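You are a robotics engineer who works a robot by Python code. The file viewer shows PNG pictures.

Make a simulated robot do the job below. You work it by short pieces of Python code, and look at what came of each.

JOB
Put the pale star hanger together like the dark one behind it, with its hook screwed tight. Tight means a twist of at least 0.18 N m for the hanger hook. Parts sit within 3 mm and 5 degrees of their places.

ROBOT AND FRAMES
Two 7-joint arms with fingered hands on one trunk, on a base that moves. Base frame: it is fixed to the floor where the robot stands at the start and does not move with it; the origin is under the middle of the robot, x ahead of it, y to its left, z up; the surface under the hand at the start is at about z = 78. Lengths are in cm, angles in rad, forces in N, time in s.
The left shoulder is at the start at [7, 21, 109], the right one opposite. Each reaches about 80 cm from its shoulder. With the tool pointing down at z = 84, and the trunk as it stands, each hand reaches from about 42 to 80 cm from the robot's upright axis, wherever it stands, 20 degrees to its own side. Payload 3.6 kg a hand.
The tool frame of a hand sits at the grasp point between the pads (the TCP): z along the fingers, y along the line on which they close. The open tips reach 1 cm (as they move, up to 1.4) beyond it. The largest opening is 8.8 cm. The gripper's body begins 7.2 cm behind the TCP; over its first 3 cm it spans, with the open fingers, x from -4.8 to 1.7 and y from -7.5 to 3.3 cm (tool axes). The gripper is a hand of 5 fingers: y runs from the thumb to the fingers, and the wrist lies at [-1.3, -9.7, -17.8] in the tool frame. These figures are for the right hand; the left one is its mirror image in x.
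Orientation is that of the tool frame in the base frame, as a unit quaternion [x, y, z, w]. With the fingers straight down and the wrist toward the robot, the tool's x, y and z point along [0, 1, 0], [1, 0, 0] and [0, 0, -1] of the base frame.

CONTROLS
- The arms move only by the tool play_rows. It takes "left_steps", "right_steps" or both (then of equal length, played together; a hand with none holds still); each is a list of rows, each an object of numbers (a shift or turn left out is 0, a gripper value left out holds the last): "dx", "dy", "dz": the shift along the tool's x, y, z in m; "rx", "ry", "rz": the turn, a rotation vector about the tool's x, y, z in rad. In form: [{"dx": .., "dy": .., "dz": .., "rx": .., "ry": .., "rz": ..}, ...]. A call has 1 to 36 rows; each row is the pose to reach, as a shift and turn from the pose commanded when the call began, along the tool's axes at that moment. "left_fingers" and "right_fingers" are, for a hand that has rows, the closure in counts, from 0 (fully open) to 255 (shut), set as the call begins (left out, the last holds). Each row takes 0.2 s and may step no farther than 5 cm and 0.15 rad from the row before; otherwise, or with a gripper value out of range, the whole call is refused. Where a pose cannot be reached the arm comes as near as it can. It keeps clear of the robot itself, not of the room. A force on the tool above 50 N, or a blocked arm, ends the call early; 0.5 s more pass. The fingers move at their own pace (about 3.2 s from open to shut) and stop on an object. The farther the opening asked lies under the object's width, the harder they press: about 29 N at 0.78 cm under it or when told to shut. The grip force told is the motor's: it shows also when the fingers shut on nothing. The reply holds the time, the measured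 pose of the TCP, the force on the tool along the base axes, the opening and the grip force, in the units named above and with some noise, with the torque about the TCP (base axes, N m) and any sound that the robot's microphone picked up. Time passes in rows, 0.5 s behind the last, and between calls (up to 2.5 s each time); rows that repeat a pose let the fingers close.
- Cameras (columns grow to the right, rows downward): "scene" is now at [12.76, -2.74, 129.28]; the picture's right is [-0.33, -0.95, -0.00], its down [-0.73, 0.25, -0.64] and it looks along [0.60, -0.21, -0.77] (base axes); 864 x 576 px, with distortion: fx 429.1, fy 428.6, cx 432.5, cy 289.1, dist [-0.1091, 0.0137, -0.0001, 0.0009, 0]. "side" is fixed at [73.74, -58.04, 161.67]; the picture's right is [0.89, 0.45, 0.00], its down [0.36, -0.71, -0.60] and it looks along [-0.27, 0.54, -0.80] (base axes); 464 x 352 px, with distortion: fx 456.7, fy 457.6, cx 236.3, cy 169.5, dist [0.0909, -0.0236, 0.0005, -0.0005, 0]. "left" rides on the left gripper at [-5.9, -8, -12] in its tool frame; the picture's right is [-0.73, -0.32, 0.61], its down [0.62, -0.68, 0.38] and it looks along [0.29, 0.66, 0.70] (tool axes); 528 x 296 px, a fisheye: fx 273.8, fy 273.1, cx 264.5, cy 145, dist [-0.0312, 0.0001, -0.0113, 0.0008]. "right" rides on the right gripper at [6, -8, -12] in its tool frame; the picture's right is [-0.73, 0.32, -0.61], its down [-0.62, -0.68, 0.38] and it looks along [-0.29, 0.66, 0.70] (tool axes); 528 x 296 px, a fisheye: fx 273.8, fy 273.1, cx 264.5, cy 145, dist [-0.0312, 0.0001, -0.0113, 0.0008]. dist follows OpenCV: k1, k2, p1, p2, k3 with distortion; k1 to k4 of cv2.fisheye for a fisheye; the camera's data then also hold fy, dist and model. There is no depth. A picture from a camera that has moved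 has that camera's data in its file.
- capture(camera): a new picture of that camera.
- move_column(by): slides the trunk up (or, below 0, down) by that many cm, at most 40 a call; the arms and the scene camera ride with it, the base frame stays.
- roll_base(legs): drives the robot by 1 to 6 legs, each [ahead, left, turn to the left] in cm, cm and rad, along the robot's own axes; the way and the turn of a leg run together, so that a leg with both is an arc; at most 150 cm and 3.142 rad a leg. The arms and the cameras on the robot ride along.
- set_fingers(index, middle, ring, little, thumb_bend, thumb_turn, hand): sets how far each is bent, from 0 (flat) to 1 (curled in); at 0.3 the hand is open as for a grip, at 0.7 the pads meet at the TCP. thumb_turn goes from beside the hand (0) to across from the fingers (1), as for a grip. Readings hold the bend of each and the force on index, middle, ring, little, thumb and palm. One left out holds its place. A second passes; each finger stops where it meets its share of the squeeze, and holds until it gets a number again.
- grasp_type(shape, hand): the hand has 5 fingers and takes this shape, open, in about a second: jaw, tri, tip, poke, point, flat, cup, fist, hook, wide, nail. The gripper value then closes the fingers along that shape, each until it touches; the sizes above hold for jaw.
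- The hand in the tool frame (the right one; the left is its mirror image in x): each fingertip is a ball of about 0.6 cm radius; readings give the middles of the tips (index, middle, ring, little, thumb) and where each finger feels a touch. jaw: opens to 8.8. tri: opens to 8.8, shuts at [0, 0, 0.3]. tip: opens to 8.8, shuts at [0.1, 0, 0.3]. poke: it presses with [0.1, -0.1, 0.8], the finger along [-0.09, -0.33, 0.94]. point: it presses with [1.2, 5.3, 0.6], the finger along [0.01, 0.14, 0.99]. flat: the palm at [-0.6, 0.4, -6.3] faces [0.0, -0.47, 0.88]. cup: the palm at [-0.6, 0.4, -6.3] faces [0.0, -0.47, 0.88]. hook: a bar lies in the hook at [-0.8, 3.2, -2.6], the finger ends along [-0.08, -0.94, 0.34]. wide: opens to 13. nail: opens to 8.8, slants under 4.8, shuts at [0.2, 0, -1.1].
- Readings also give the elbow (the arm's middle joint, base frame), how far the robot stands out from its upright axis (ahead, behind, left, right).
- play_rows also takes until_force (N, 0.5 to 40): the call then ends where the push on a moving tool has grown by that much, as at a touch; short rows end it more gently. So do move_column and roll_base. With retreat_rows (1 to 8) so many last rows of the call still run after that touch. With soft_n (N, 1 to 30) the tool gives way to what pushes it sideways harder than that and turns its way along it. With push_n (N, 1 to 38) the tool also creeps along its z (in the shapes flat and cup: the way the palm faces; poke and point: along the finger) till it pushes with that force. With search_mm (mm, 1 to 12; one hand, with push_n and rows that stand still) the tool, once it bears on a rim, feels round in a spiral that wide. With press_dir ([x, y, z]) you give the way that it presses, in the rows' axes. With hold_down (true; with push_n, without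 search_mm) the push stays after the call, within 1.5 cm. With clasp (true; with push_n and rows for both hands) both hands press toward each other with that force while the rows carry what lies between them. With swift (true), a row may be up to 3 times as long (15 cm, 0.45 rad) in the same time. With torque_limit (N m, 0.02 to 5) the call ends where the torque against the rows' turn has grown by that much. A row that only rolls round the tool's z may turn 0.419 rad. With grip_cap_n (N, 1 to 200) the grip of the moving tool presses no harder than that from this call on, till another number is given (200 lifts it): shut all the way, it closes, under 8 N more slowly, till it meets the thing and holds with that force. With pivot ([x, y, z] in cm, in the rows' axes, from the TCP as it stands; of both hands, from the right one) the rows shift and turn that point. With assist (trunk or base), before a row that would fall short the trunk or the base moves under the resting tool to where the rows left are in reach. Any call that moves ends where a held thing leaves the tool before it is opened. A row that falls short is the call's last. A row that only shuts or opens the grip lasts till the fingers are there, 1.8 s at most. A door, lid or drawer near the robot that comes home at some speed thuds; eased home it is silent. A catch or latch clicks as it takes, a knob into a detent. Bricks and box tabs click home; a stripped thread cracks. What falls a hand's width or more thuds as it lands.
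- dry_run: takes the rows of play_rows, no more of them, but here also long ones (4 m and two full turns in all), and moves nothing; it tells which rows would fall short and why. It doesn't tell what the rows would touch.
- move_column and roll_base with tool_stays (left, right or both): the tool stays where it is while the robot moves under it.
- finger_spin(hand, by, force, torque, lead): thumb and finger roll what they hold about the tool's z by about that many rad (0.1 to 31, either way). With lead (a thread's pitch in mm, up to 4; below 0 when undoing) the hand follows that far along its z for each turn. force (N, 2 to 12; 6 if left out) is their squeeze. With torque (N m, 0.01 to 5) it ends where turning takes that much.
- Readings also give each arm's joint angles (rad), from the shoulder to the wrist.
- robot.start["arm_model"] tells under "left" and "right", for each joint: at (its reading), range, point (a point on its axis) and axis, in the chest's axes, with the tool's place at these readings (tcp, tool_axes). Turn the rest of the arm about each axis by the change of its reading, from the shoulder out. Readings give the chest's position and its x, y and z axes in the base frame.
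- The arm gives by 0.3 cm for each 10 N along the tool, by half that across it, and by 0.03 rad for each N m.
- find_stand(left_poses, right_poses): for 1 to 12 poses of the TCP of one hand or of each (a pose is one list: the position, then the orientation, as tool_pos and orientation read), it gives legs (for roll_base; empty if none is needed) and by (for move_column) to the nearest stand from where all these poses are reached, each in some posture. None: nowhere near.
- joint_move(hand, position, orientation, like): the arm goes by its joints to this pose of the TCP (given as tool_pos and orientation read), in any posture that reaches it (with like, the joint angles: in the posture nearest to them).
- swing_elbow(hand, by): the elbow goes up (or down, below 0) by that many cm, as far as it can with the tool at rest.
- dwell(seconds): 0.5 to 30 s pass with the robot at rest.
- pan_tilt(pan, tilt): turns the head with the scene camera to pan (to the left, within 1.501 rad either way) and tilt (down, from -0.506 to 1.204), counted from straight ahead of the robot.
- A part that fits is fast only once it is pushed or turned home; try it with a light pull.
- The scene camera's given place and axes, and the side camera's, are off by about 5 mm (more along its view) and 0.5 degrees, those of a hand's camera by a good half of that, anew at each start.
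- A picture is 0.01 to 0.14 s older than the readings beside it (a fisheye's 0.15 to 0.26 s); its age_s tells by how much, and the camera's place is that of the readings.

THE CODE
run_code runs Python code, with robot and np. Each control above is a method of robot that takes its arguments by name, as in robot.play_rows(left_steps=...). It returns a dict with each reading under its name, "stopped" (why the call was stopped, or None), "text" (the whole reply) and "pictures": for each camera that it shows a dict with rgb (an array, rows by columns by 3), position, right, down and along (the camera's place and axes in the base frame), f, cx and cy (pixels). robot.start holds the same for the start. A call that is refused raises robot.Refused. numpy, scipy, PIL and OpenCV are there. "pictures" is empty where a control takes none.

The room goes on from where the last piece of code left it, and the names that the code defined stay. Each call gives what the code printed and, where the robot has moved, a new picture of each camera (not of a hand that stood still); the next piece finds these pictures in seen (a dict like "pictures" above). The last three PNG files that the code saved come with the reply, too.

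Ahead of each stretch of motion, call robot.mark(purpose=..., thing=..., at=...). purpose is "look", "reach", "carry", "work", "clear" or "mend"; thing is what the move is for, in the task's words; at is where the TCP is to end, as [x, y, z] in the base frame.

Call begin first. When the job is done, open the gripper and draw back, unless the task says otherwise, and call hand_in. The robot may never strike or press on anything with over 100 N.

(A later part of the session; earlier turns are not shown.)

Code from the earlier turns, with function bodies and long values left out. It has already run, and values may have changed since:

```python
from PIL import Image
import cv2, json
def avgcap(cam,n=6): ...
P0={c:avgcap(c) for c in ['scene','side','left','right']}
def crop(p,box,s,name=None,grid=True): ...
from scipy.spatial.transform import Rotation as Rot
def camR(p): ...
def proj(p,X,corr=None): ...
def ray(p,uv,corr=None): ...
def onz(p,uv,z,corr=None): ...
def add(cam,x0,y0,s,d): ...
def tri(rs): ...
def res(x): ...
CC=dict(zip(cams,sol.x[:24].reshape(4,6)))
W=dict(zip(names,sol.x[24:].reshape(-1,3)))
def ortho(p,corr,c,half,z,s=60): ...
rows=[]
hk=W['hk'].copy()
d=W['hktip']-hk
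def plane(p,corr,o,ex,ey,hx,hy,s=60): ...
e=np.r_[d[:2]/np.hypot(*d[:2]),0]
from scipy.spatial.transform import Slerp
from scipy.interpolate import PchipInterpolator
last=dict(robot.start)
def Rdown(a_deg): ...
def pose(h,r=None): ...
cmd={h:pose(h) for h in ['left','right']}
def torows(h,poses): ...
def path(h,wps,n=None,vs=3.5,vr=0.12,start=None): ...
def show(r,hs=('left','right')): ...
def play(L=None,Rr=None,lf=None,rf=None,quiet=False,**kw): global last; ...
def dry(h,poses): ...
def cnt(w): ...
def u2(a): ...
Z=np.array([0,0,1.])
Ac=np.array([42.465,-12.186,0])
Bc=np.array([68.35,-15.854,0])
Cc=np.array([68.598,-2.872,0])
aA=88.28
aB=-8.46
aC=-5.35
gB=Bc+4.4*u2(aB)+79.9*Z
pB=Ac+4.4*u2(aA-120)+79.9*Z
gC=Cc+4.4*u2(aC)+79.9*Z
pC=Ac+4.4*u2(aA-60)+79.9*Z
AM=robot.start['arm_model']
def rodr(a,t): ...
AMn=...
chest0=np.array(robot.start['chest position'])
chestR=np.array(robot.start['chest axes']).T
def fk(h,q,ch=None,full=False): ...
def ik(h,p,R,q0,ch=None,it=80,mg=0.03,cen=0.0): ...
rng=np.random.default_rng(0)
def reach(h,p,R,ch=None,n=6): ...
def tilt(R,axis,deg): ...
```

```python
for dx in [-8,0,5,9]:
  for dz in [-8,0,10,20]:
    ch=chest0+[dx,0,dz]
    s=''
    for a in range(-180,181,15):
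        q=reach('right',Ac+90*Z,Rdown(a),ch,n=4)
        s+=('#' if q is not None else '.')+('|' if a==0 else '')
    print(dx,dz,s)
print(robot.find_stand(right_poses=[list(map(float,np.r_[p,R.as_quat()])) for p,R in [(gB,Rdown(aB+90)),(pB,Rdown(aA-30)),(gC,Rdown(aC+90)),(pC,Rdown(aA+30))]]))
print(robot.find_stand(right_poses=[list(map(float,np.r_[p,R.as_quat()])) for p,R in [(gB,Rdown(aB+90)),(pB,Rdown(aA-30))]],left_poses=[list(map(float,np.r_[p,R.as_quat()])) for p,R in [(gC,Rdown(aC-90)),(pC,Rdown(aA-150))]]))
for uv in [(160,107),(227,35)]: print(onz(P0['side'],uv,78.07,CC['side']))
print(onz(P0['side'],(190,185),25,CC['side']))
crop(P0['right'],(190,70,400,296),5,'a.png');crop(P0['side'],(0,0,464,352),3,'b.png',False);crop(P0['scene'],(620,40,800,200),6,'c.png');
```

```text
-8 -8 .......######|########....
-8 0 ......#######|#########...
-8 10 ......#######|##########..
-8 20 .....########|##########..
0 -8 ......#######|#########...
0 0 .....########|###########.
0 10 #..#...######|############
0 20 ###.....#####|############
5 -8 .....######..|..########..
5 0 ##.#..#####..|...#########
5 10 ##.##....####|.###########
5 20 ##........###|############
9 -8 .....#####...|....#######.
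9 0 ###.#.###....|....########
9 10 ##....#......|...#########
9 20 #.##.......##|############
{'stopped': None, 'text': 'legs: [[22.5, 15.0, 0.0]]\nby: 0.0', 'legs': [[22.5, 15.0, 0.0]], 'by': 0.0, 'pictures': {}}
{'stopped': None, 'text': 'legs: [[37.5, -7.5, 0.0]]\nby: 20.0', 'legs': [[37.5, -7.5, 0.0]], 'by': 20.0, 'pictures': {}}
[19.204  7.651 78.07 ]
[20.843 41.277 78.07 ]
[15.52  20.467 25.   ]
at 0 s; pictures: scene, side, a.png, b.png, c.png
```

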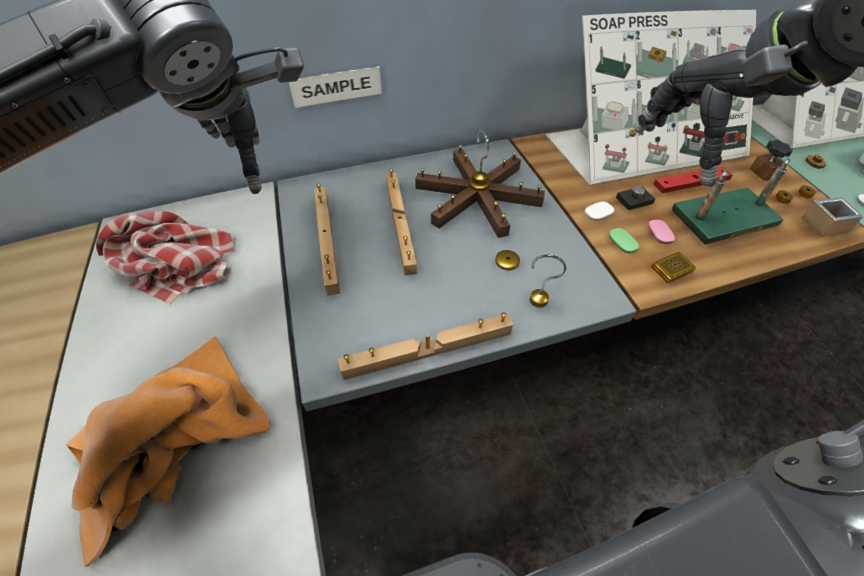

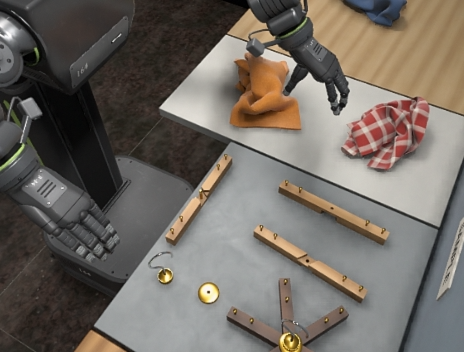

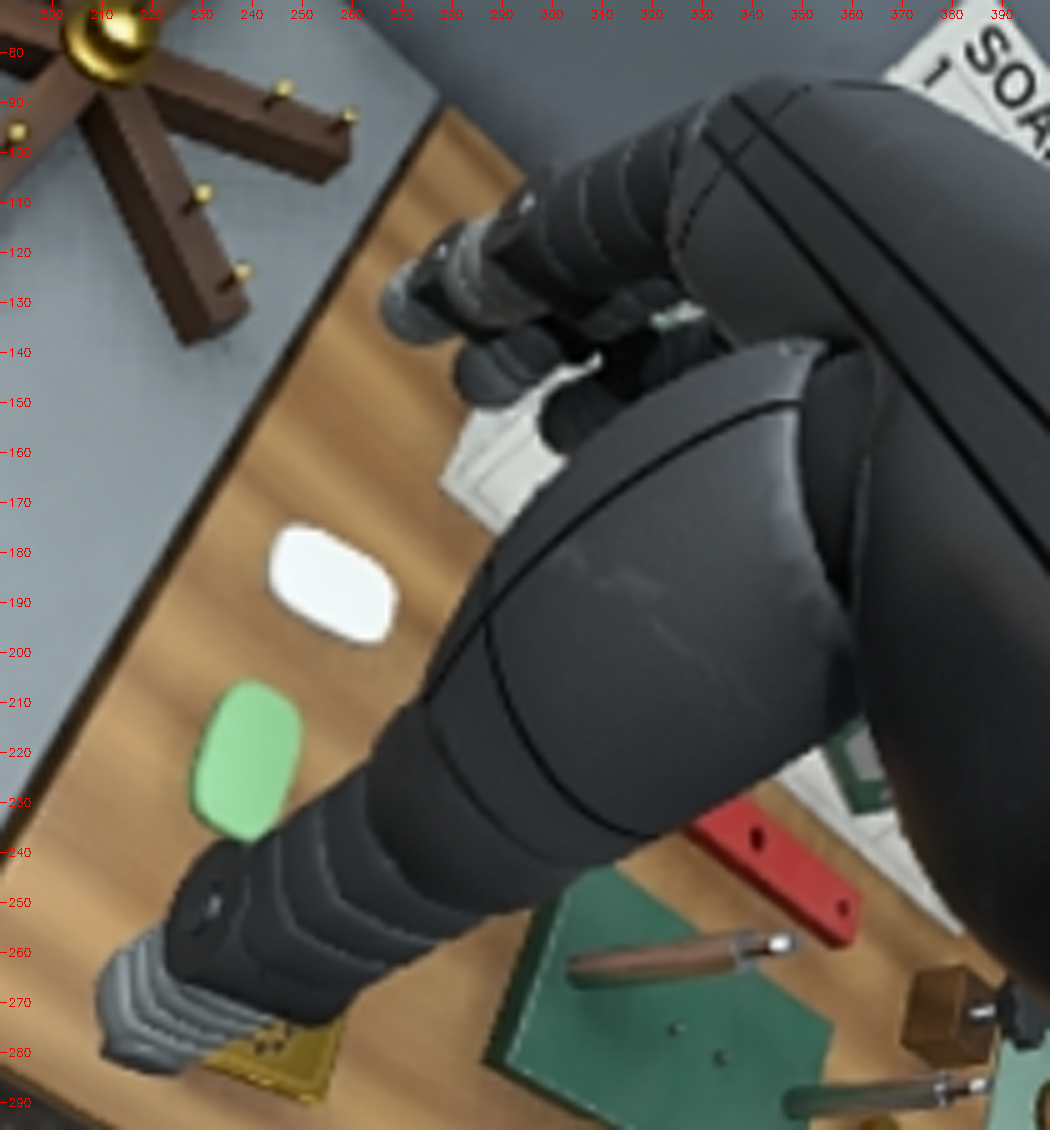

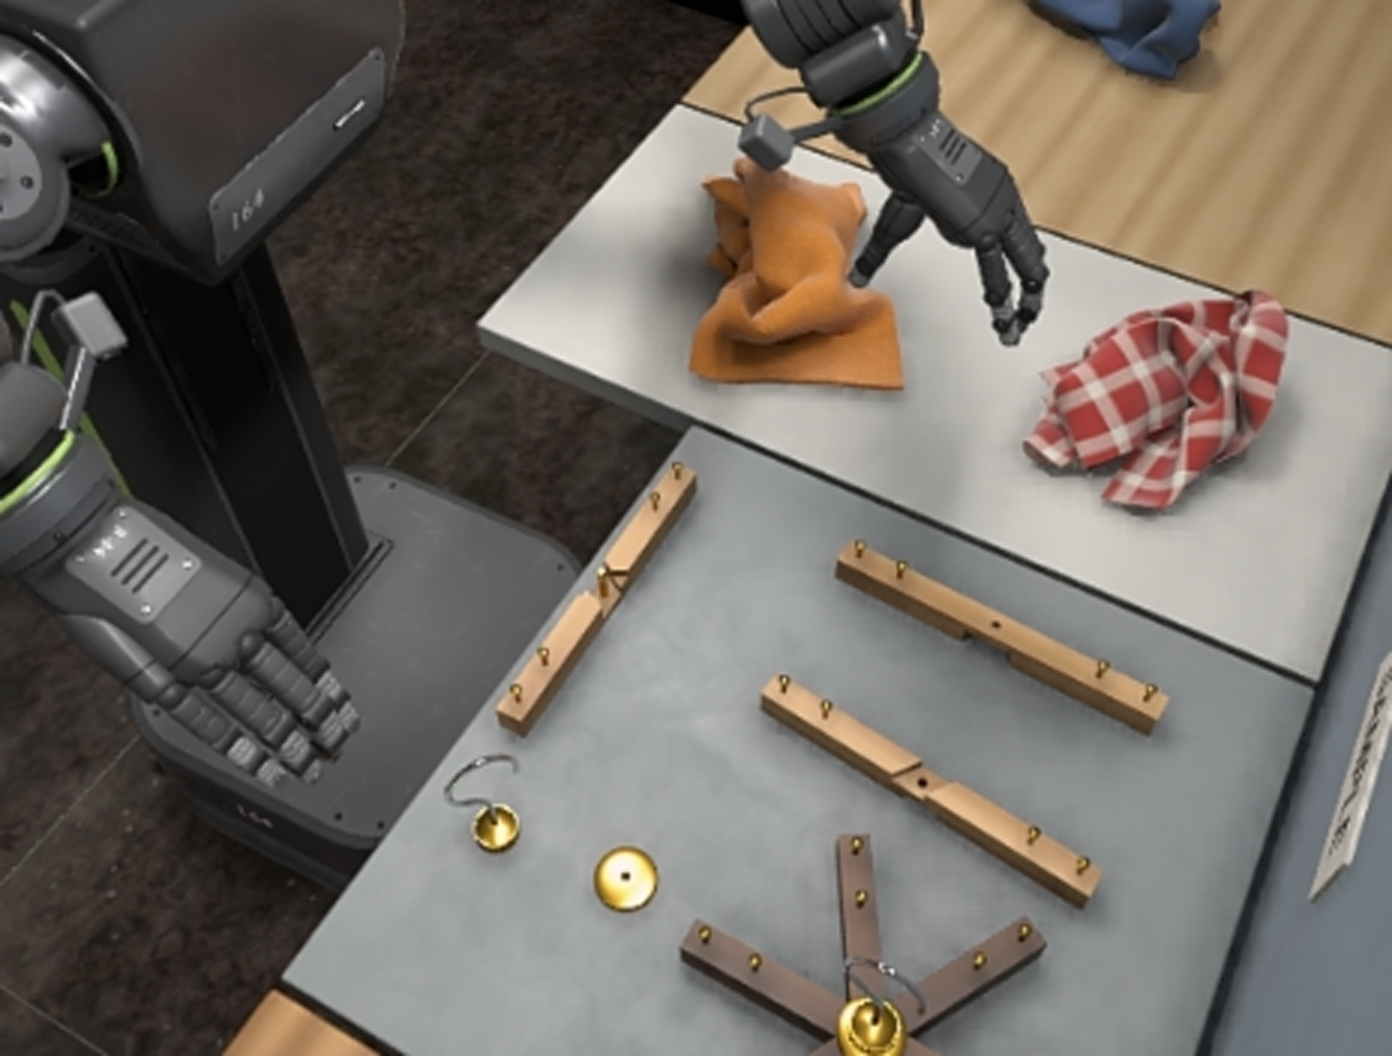

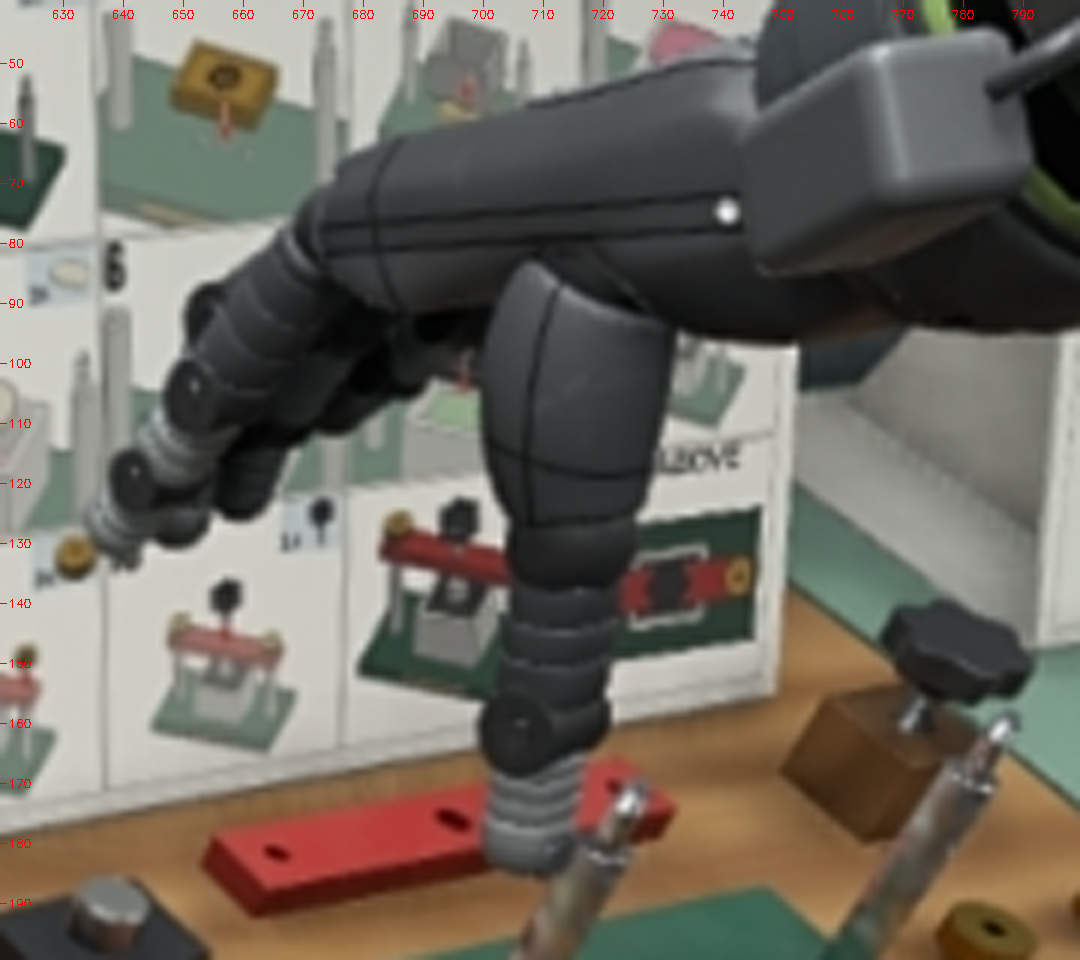

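```python
def bargrip(c,a,s,t,h,z=79.75):
    return c+s*u2(a)+z*Z, tilt(Rdown(a+(90 if h=='right' else -90)),u2(a-90),t)
def up(g,dz): return (g[0]+dz*Z,g[1])
for t in [25,30,35,40]:
    print('--- tilt',t)
    for h,c,a,a2,s in [('right',Bc,aB,aA-120,4.2),('right',Cc,aC,aA-60,4.9),('left',Cc,aC,aA-60,4.9)]:
        g=bargrip(c,a,s,t,h); p=bargrip(Ac,a2,s,t,h)
        print(h,reach(h,*g),reach(h,*p))
        r=robot.dry_run(**{h+'_steps':torows(h,[up(g,8),g,up(g,6),up(p,6),p])}); print('    ',r['text'].split('\n')[0])
```

```text
--- tilt 25
right [ 1.241  0.295 -1.091  0.522  1.694 -0.958 -1.621] [ 0.975  1.01  -1.364  2.244  0.571 -0.979  0.234]
     every row is in reach
right None [ 0.919  0.852 -1.13   1.845  1.673 -1.028 -1.46 ]
     right hand would fall short: row 2, 3 (row 2: the arm is stretched; short by 4.7 cm and 0.0 rad; another posture of the arm reaches the last pose; with assist the robot looks for a place from which the rows are in reach)
left None [ 1.165  0.221 -1.566  1.837  0.482 -1.235  0.499]
     left hand would fall short: row 1, 2, 3 (row 1: the arm is stretched; short by 2.3 cm and 0.175 rad; another posture of the arm reaches the last pose; with assist the robot looks for a place from which the rows are in reach)
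--- tilt 30
right [ 1.191  0.384 -1.118  0.719  1.657 -0.851 -1.556] [ 0.959  1.    -1.387  2.274  0.435 -1.02   0.27 ]
     every row is in reach
right [ 1.282 -0.003 -1.152  0.325  1.677 -0.803 -1.634] [ 0.886  0.891 -1.127  1.889  1.658 -0.938 -1.511]
     every row is in reach
left None [ 1.159  0.2   -1.593  1.85   0.393 -1.287  0.506]
     left hand would fall short: row 1, 2, 3 (row 1: the arm is stretched; short by 1.1 cm and 0.087 rad; another posture of the arm reaches the last pose; with assist the robot looks for a place from which the rows are in reach)
--- tilt 35
right [ 1.157  0.446 -1.148  0.851  1.625 -0.746 -1.522] [ 0.941  0.987 -1.413  2.299  0.302 -1.065  0.296]
     every row is in reach
right [ 1.233  0.125 -1.236  0.602  1.605 -0.686 -1.483] [ 0.851  0.926 -1.124  1.927  1.648 -0.847 -1.569]
     every row is in reach
left None [ 1.15   0.178 -1.622  1.857  0.305 -1.34   0.505]
     left hand would fall short: row 2, 3 (row 2: the arm is stretched; short by 6.8 cm and 0.0 rad; another posture of the arm reaches the last pose; with assist the robot looks for a place from which the rows are in reach)
--- tilt 40
right [ 1.134  0.496 -1.186  0.95   1.595 -0.637 -1.5  ] [ 0.92   0.971 -1.44   2.316  0.172 -1.111  0.313]
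     every row is in reach
right [ 1.218  0.193 -1.313  0.744  1.558 -0.57  -1.403] [ 0.812  0.959 -1.121  1.958  1.644 -0.754 -1.637]
     every row is in reach
left None [ 1.171  0.152 -1.681  1.858  0.235 -1.383  0.531]
     left hand would fall short: row 2 (row 2: the arm is stretched; short by 0.9 cm and 0.0 rad; another posture of the arm reaches the last pose; with assist the robot looks for a place from which the rows are in reach)
at 0 s; pictures: scene, side
```

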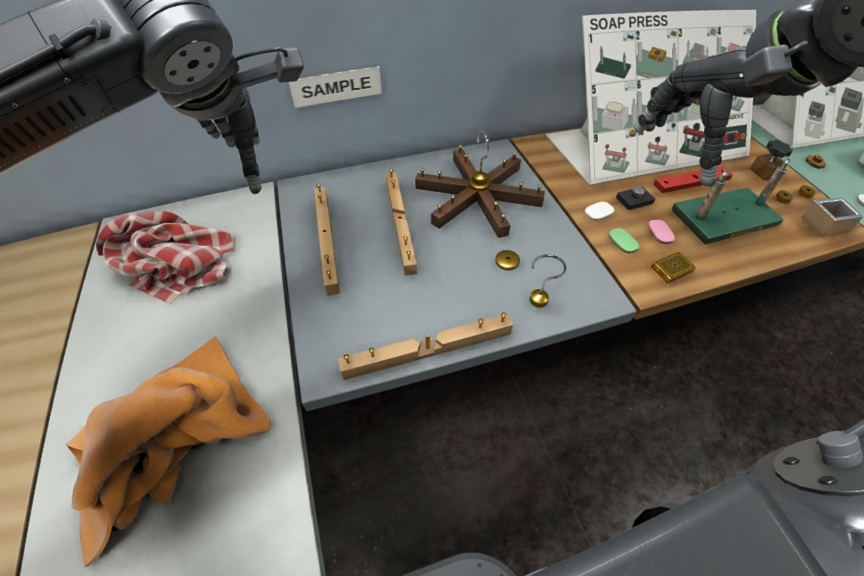

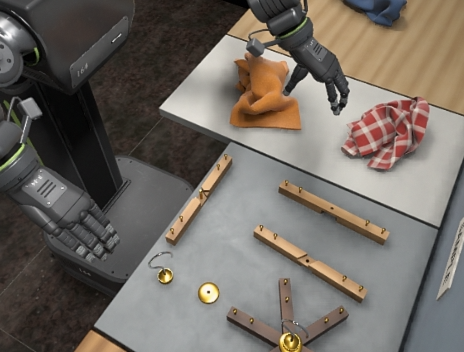

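```python
sB=4.3; tB=28
gB=bargrip(Bc,aB,sB,tB,'right')
robot.mark(purpose='reach',thing='middle bar of the pale star hanger',at=list(map(float,gB[0])))
last=robot.grasp_type(shape='tri',hand='right'); print(last['right_fingertips'],last['right_bend'])
Q=path('right',[(gB[0]+[-4,-1.5,11],gB[1]),up(gB,5)]); print(len(Q))
r=play(Rr=Q,rf=cnt(4.4)); print(r['right_fingertips'],r['right_joint angles'],r['right_elbow'],r['chest position']); print(cmd['right'][0])
```

```text
[[0.76, 4.99, 0.2], [-0.69, 4.98, 0.28], [-2.11, -0.69, -4.19], [-3.07, -0.78, -4.74], [-0.12, -4.95, 0.1]] [0.31, 0.3, 0.92, 0.92, 0.3, 0.97]
19
t 5.3 stopped None
right [ 67.19 -18.24  92.2 ] yaw 77.71 z [ 0.445 -0.082 -0.892] F [0.0, 0.5, -0.2] M [0.01, -0.04, 0.02] w 4.41 g 0.0 ff [0.1, 0.1, 0.0, 0.1, 0.1, 0.1]
  > right hand out of reach, approached as far as the arm can: row 15 (row 15: joint 1, 2 at its end (1 is at the shoulder); short by 1.0 cm and 0.035 rad)
  > right joints allow a turn about the tool's z of: [0.349, 0.0]
[[0.68, 2.82, 0.29], [-0.71, 2.84, 0.37], [-2.11, -0.64, -4.77], [-3.1, -0.81, -5.05], [0.12, -2.8, 0.28]] [-1.147, 2.553, 0.778, 1.29, 2.662, -0.497, -1.463] [32.22, -36.13, 118.04] [0.25, 0.0, 108.93]
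[ 72.603 -16.487  84.75 ]
at 5 s; pictures: scene, right, side
```

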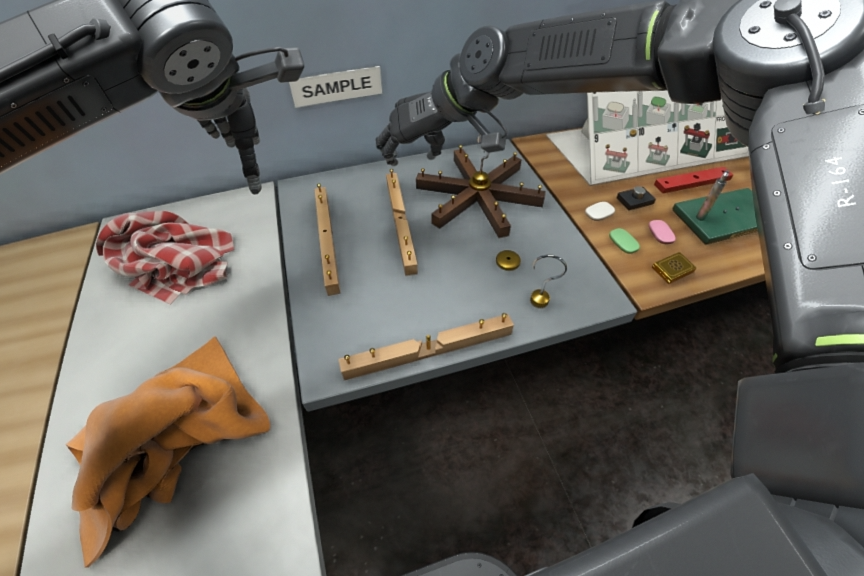

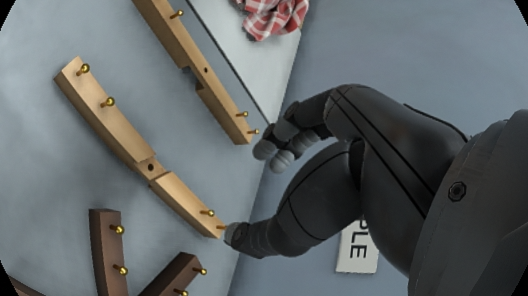

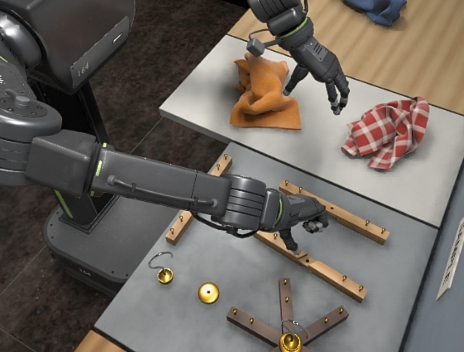

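```python
cmd['right']=pose('right')
q0=np.array(last['right_joint angles'])
print(fk('right',q0)[0],last['right_tool_pos'])
tg=up(gB,9)
for seed in [[1.99,0.59,-2.36,0.9,2.66,-0.5,-1.46],[1.7,0.55,-1.8,0.8,2.2,-0.6,-1.46],[1.3,0.45,-1.1,0.7,1.66,-0.85,-1.56],[1.0,0.2,-0.4,0.7,1.2,-1.0,-1.56]]:
    q1,e,er=ik('right',*tg,seed); print(q1,e)
    for u in np.linspace(0,1,7):
        p,M,pts,_=fk('right',q0+(q1-q0)*u,full=True); print('   ',p,'wrist',pts[5],'elbow',pts[3])
```

```text
[ 66.859 -18.328  92.172] [67.19, -18.24, 92.2]
[ 1.726  0.396 -2.188  0.805  2.722 -0.696 -1.677] 0.0003914506672434268
    [ 66.859 -18.328  92.172] wrist [ 57.963 -26.573 108.442] elbow [ 32.109 -36.407 118.008]
    [ 62.543 -51.114 101.91 ] wrist [ 48.804 -51.818 116.828] elbow [ 20.652 -45.517 121.768]
    [ 49.136 -68.377  95.447] wrist [ 35.018 -66.796 109.938] elbow [ 11.151 -50.849 115.658]
    [ 46.451 -64.655  79.126] wrist [ 32.665 -66.941  93.842] elbow [ 10.468 -51.421 104.935]
    [ 55.575 -46.701  70.628] wrist [ 43.398 -55.274  84.414] elbow [ 18.805 -47.415  98.2  ]
    [ 65.604 -27.475  75.203] wrist [ 56.737 -39.207  89.187] elbow [ 29.907 -39.991 100.857]
    [ 72.603 -16.487  88.75 ] wrist [ 64.009 -25.01  105.039] elbow [ 36.101 -30.699 111.778]
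[ 1.589  0.452 -1.799  0.805  2.266 -0.782 -1.507] 0.004145750459306308
    [ 66.859 -18.328  92.172] wrist [ 57.963 -26.573 108.442] elbow [ 32.109 -36.407 118.008]
    [ 63.401 -49.689 102.702] wrist [ 49.625 -50.455 117.583] elbow [ 21.133 -45.236 121.778]
    [ 50.685 -67.748  98.309] wrist [ 36.548 -65.67  112.72 ] elbow [ 11.719 -50.602 116.337]
    [ 46.919 -66.861  83.213] wrist [ 33.246 -67.822  98.178] elbow [ 10.213 -51.576 106.062]
    [ 55.257 -51.236  73.528] wrist [ 42.859 -58.128  88.041] elbow [ 17.46  -48.141  98.616]
    [ 65.888 -31.298  76.574] wrist [ 56.38  -41.894  91.036] elbow [ 28.387 -41.134  99.55 ]
    [ 72.599 -16.486  88.75 ] wrist [ 64.005 -25.011 105.038] elbow [ 35.812 -31.91  108.801]
[ 1.346  0.43  -1.15   0.804  1.655 -0.998 -1.394] 0.0008203865776866279
    [ 66.859 -18.328  92.172] wrist [ 57.963 -26.573 108.442] elbow [ 32.109 -36.407 118.008]
    [ 64.287 -47.756 103.472] wrist [ 50.515 -48.878 118.335] elbow [ 21.648 -45.135 121.383]
    [ 52.488 -66.403 101.247] wrist [ 38.303 -64.114 115.577] elbow [ 12.408 -50.491 116.303]
    [ 47.384 -68.633  87.713] wrist [ 33.912 -68.291 102.886] elbow [ 10.104 -51.606 106.266]
    [ 54.22  -56.043  76.65 ] wrist [ 41.876 -60.975  91.984] elbow [ 16.149 -48.318  97.861]
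    [ 65.47  -35.915  77.482] wrist [ 55.519 -45.016  92.647] elbow [ 26.773 -41.206  96.619]
    [ 72.602 -16.486  88.75 ] wrist [ 64.009 -25.012 105.038] elbow [ 35.492 -31.441 103.616]
[ 1.162  0.272 -0.512  0.805  1.107 -1.239 -1.445] 0.0049209540559100266
    [ 66.859 -18.328  92.172] wrist [ 57.963 -26.573 108.442] elbow [ 32.109 -36.407 118.008]
    [ 64.672 -46.845 104.457] wrist [ 50.713 -48.285 119.117] elbow [ 21.625 -45.474 120.733]
    [ 53.051 -66.13  103.303] wrist [ 38.559 -63.624 117.286] elbow [ 12.352 -50.775 115.108]
    [ 46.986 -70.23   90.091] wrist [ 33.434 -68.789 105.128] elbow [  9.883 -51.423 104.509]
    [ 52.971 -59.242  77.703] wrist [ 40.592 -62.624  93.424] elbow [ 15.738 -47.285  95.327]
    [ 64.853 -38.821  77.089] wrist [ 54.627 -46.775  92.709] elbow [ 26.409 -39.017  93.146]
    [ 72.598 -16.486  88.751] wrist [ 64.005 -25.011 105.039] elbow [ 35.441 -27.949  99.375]
at 5 s; pictures: none, as the robot has not moved
```

```python
bl=onz(P0['scene'],(590,183),78,CC['scene']); br=onz(P0['scene'],(750,156),78,CC['scene']); print(bl,br)
for z in [95,100,105]: print(onz(P0['scene'],(583,15),z,CC['scene']),onz(P0['scene'],(755,10),z,CC['scene']))
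p0=fk('right',q0)[0]
out=[]
for P_ in [(42,-30,98),(46,-26,98),(42,-24,100),(48,-22,100),(40,-20,102),(46,-28,104),(52,-22,104)]:
  for a in [45,81.5]:
    R_=tilt(Rdown(a),u2(a-180),28)
    for seed in [[0.6,1.3,-1.0,2.1,1.5,-0.9,-0.5],[1.0,1.2,-1.4,2.1,1.5,-0.9,-0.5],[1.4,1.1,-1.6,2.1,1.5,-0.9,-0.5]]:
        q1,e,er=ik('right',np.array(P_,float),R_,seed)
        if e>0.1: continue
        T=np.array([fk('right',q0+(q1-q0)*u)[0] for u in np.linspace(0,1,21)])
        d=np.array(P_)-p0; tt=np.clip((T-p0)@d/(d@d),0,1); dev=np.linalg.norm(T-p0-tt[:,None]*d,axis=1).max()
        i=T[:,1].argmin(); out.append((dev,P_,a,q1,T[:,2].min(),T[i]))
for o in sorted(out,key=lambda o:o[0])[:24]: print(*[np.round(x,2) for x in o])
```

```text
[ 67.738 -54.626  78.   ] [ 65.395 -97.015  78.   ]
[108.554 -74.749  95.   ] [ 105.752 -132.102   95.   ]
[ 94.643 -64.271 100.   ] [  92.25  -113.256  100.   ]
[ 80.733 -53.792 105.   ] [ 78.748 -94.41  105.   ]
13.84 [ 42 -30  98] 45 [ 0.87  1.6  -0.65  2.44  1.25 -1.07  0.01] 92.17 [ 47.02 -41.95  99.38]
15.95 [ 42 -30  98] 81.5 [ 0.86  1.67 -0.71  2.21  1.98 -0.9  -1.1 ] 92.17 [ 49.71 -42.27 102.17]
17.02 [ 46 -28 104] 81.5 [ 1.06  1.35 -0.6   2.05  1.83 -1.26 -0.89] 92.17 [ 50.21 -44.38 104.7 ]
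17.3 [ 42 -30  98] 45 [ 1.32  1.59 -1.09  2.44  1.25 -1.09  0.01] 92.17 [ 46.34 -46.06 100.99]
17.42 [ 46 -28 104] 45 [ 1.26  1.31 -0.79  2.27  1.31 -1.38 -0.03] 92.17 [ 47.2  -45.27 102.01]
18.7 [ 42 -24 100] 81.5 [ 0.96  1.45 -0.65  2.3   1.76 -1.06 -0.75] 92.17 [ 49.74 -40.87 101.8 ]
18.73 [ 46 -26  98] 45 [ 1.    1.27 -0.72  2.35  1.11 -1.32  0.05] 92.17 [ 46.95 -44.69  97.31]
18.92 [ 46 -28 104] 45 [ 1.47  1.35 -1.03  2.27  1.34 -1.32 -0.01] 92.17 [ 46.57 -46.84 102.45]
19.31 [ 46 -26  98] 81.5 [ 0.94  1.38 -0.7   2.15  1.73 -1.07 -0.88] 92.17 [ 50.44 -44.37 100.9 ]
19.38 [ 42 -30  98] 81.5 [ 1.29  1.64 -1.11  2.21  1.94 -0.95 -1.08] 92.17 [ 47.15 -46.62 103.02]
19.7 [ 42 -30  98] 45 [ 1.65  1.59 -1.42  2.44  1.25 -1.09  0.  ] 92.17 [ 44.4  -48.96 101.42]
19.93 [ 46 -28 104] 81.5 [ 1.43  1.41 -1.02  2.05  1.9  -1.16 -0.93] 92.17 [ 48.9  -47.59 105.53]
20.11 [ 40 -20 102] 81.5 [ 1.05  1.33 -0.61  2.4   1.68 -1.19 -0.53] 92.17 [ 49.97 -39.29 102.07]
21.18 [ 46 -28 104] 45 [ 1.77  1.37 -1.36  2.27  1.36 -1.25  0.  ] 92.17 [ 46.97 -49.16 103.8 ]
21.47 [ 46 -26  98] 45 [ 1.36  1.34 -1.13  2.35  1.14 -1.21  0.11] 92.17 [ 45.97 -47.37  98.2 ]
21.57 [ 42 -30  98] 81.5 [ 1.59  1.64 -1.4   2.21  1.93 -0.97 -1.07] 92.17 [ 46.81 -49.51 104.44]
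22.17 [ 42 -24 100] 81.5 [ 1.36  1.49 -1.07  2.3   1.78 -1.01 -0.77] 92.17 [ 48.27 -44.57 102.79]
22.24 [ 46 -28 104] 81.5 [ 1.71  1.43 -1.33  2.05  1.93 -1.12 -0.94] 92.17 [ 47.55 -49.98 105.7 ]
22.56 [ 46 -26  98] 81.5 [ 1.32  1.43 -1.12  2.15  1.78 -0.98 -0.9 ] 92.17 [ 49.01 -47.78 101.83]
23.44 [ 40 -20 102] 81.5 [ 1.43  1.4  -1.03  2.4   1.72 -1.08 -0.54] 92.17 [ 49.21 -42.55 103.39]
23.58 [ 48 -22 100] 81.5 [ 1.05  1.17 -0.7   2.11  1.6  -1.21 -0.73] 92.17 [ 51.02 -45.37 100.91]
23.74 [ 46 -26  98] 45 [ 1.65  1.36 -1.44  2.35  1.15 -1.15  0.14] 92.17 [ 46.44 -49.67  99.84]
24.63 [ 42 -24 100] 81.5 [ 1.65  1.5  -1.38  2.3   1.8  -0.98 -0.77] 92.17 [ 48.61 -47.23 104.18]
24.9 [ 46 -26  98] 81.5 [ 1.6   1.44 -1.41  2.15  1.81 -0.95 -0.91] 92.17 [ 47.67 -50.14 102.09]
at 5 s; pictures: none, as the robot has not moved
```

```python
P_=np.array([46,-28,104.]); R_=gB[1]
q1,e,er=ik('right',P_,R_,[1.2,1.37,-0.78,2.05,1.86,-1.2,-0.9]); print(q1,e)
for u in np.linspace(0,1,11):
    p,M,pts,_=fk('right',q0+(q1-q0)*u,full=True); print('   ',p,'cam',p+M@[6,-8,-12],'elbow',pts[3])
robot.mark(purpose='mend',thing='right arm posture, for the middle bar',at=list(map(float,P_)))
try:
    last=robot.joint_move(hand='right',position=list(map(float,P_)),orientation=list(map(float,R_.as_quat())),like=list(map(float,q1)))
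    show(last,['right']); print(last['right_joint angles'],last['chest position']); cmd['right']=(P_,R_)
    Q=path('right',[(gB[0]+[-3,-1.2,9],gB[1]),up(gB,5)]); dry('right',Q)
except robot.Refused as ex: print('refused',ex)
```

```text
[ 1.205  1.382 -0.775  2.053  1.864 -1.212 -0.91 ] 0.0043738186963333155
    [ 66.859 -18.328  92.172] cam [ 54.592 -23.957 100.035] elbow [ 32.109 -36.407 118.008]
    [ 65.321 -27.087  98.053] cam [ 52.382 -30.898 105.932] elbow [ 27.743 -39.678 122.041]
    [ 61.999 -34.697 102.548] cam [ 48.657 -36.864 110.379] elbow [ 22.656 -42.669 124.329]
    [ 57.684 -40.557 105.153] cam [ 44.202 -41.519 112.985] elbow [ 17.506 -45.317 124.766]
    [ 53.34  -44.256 105.85 ] cam [ 39.888 -44.64  113.781] elbow [ 12.944 -47.565 123.49 ]
    [ 49.794 -45.631 105.116] cam [ 36.437 -46.138 113.2  ] elbow [  9.529 -49.364 120.868]
    [ 47.487 -44.783 103.736] cam [ 34.249 -46.053 111.93 ] elbow [  7.643 -50.679 117.44 ]
    [ 46.399 -42.048 102.523] cam [ 33.331 -44.545 110.708] elbow [  7.443 -51.486 113.847]
    [ 46.139 -37.935 102.067] cam [ 33.349 -41.866 110.126] elbow [  8.84  -51.773 110.74 ]
    [ 46.163 -33.048 102.595] cam [ 33.763 -38.335 110.488] elbow [ 11.515 -51.545 108.688]
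    [ 45.997 -27.997 103.999] cam [ 34.008 -34.302 111.779] elbow [ 14.962 -50.816 108.098]
t 9.0 stopped None
right [ 46.13 -27.96 104.14] yaw 81.57 z [ 0.462 -0.071 -0.884] F [1.2, 0.3, 0.3] M [0.01, -0.02, -0.05] w 4.41 g 0.1 ff [0.0, 0.0, 0.0, 0.1, 0.0, 0.0]
[1.145, 1.377, -0.702, 2.065, 1.855, -1.229, -0.897] [0.26, -0.1, 108.99]
every row is in reach
right fingertips at the last pose, as now bent (base frame): [[72.5, -13.6, 84.2], [73.8, -13.8, 84.8], [72.2, -17.0, 89.9], [72.8, -17.2, 90.7], [72.3, -19.3, 84.6]]
at 9 s; pictures: scene, right, side
```

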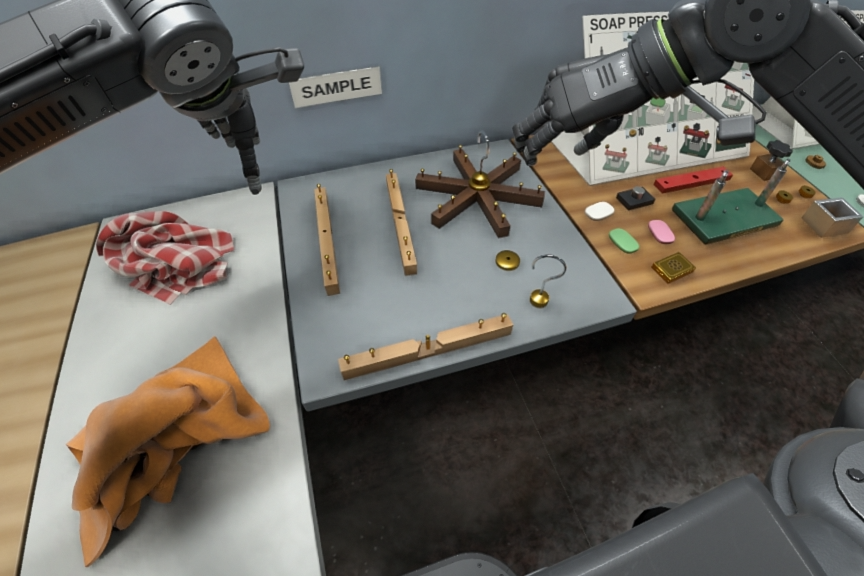

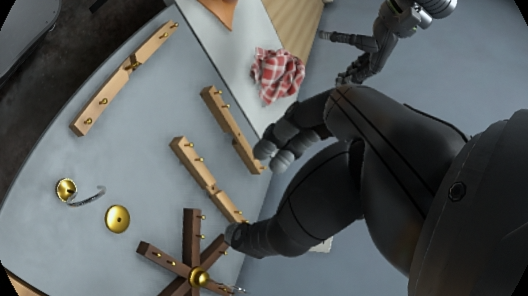

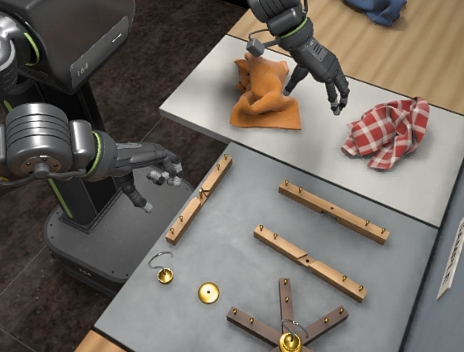

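```python
P1=avgcap('right')
robot.mark(purpose='reach',thing='middle bar of the pale star hanger',at=list(map(float,gB[0])))
r=play(Rr=Q); print(r['right_fingertips'],r['right_joint angles'],r['right_elbow'],r['chest position']); print(cmd['right'][0])
P2=avgcap('right')
def overlay(p,corr,pts,box,s,name,lines=()):
    im=crop(p,box,s)
    f=lambda uv:(int(round((uv[0]-box[0]+.5)*s*16)),int(round((uv[1]-box[1]+.5)*s*16)))
    for uv in (proj(p,pts,corr) if len(pts) else []):
        if abs(uv).max()<2000: cv2.circle(im,f(uv),32,(255,0,0),-1,cv2.LINE_AA,4)
    for a,b in lines:
        uv=proj(p,np.linspace(a,b,16),corr)
        for i in range(15):
            if abs(uv[i:i+2]).max()<2000: cv2.line(im,f(uv[i]),f(uv[i+1]),(0,255,0),1,cv2.LINE_AA,4)
    if name: Image.fromarray(im).save(name)
    return im
overlay(P2,CC['right'],list(W.values()),(0,0,330,296),4,'a.png');overlay(P1,CC['right'],list(W.values()),(0,0,330,296),4,'b.png');
```

```text
t 12.6 stopped None
right [ 72.74 -16.45  84.6 ] yaw 81.60 z [ 0.462 -0.069 -0.884] F [0.3, 0.8, -0.3] M [0.01, -0.03, 0.03] w 4.41 g 0.0 ff [0.0, 0.1, 0.0, 0.0, 0.0, 0.0]
  > right joints allow a turn about the tool's z of: [2.967, -0.175]
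[[0.68, 2.82, 0.29], [-0.71, 2.84, 0.37], [-2.11, -0.64, -4.77], [-3.1, -0.81, -5.05], [0.12, -2.8, 0.28]] [1.215, 0.387, -0.946, 0.789, 1.484, -1.016, -1.44] [35.21, -30.37, 100.23] [0.43, -0.01, 108.94]
[ 72.603 -16.487  84.75 ]
at 13 s; pictures: scene, right, side, a.png, b.png
```

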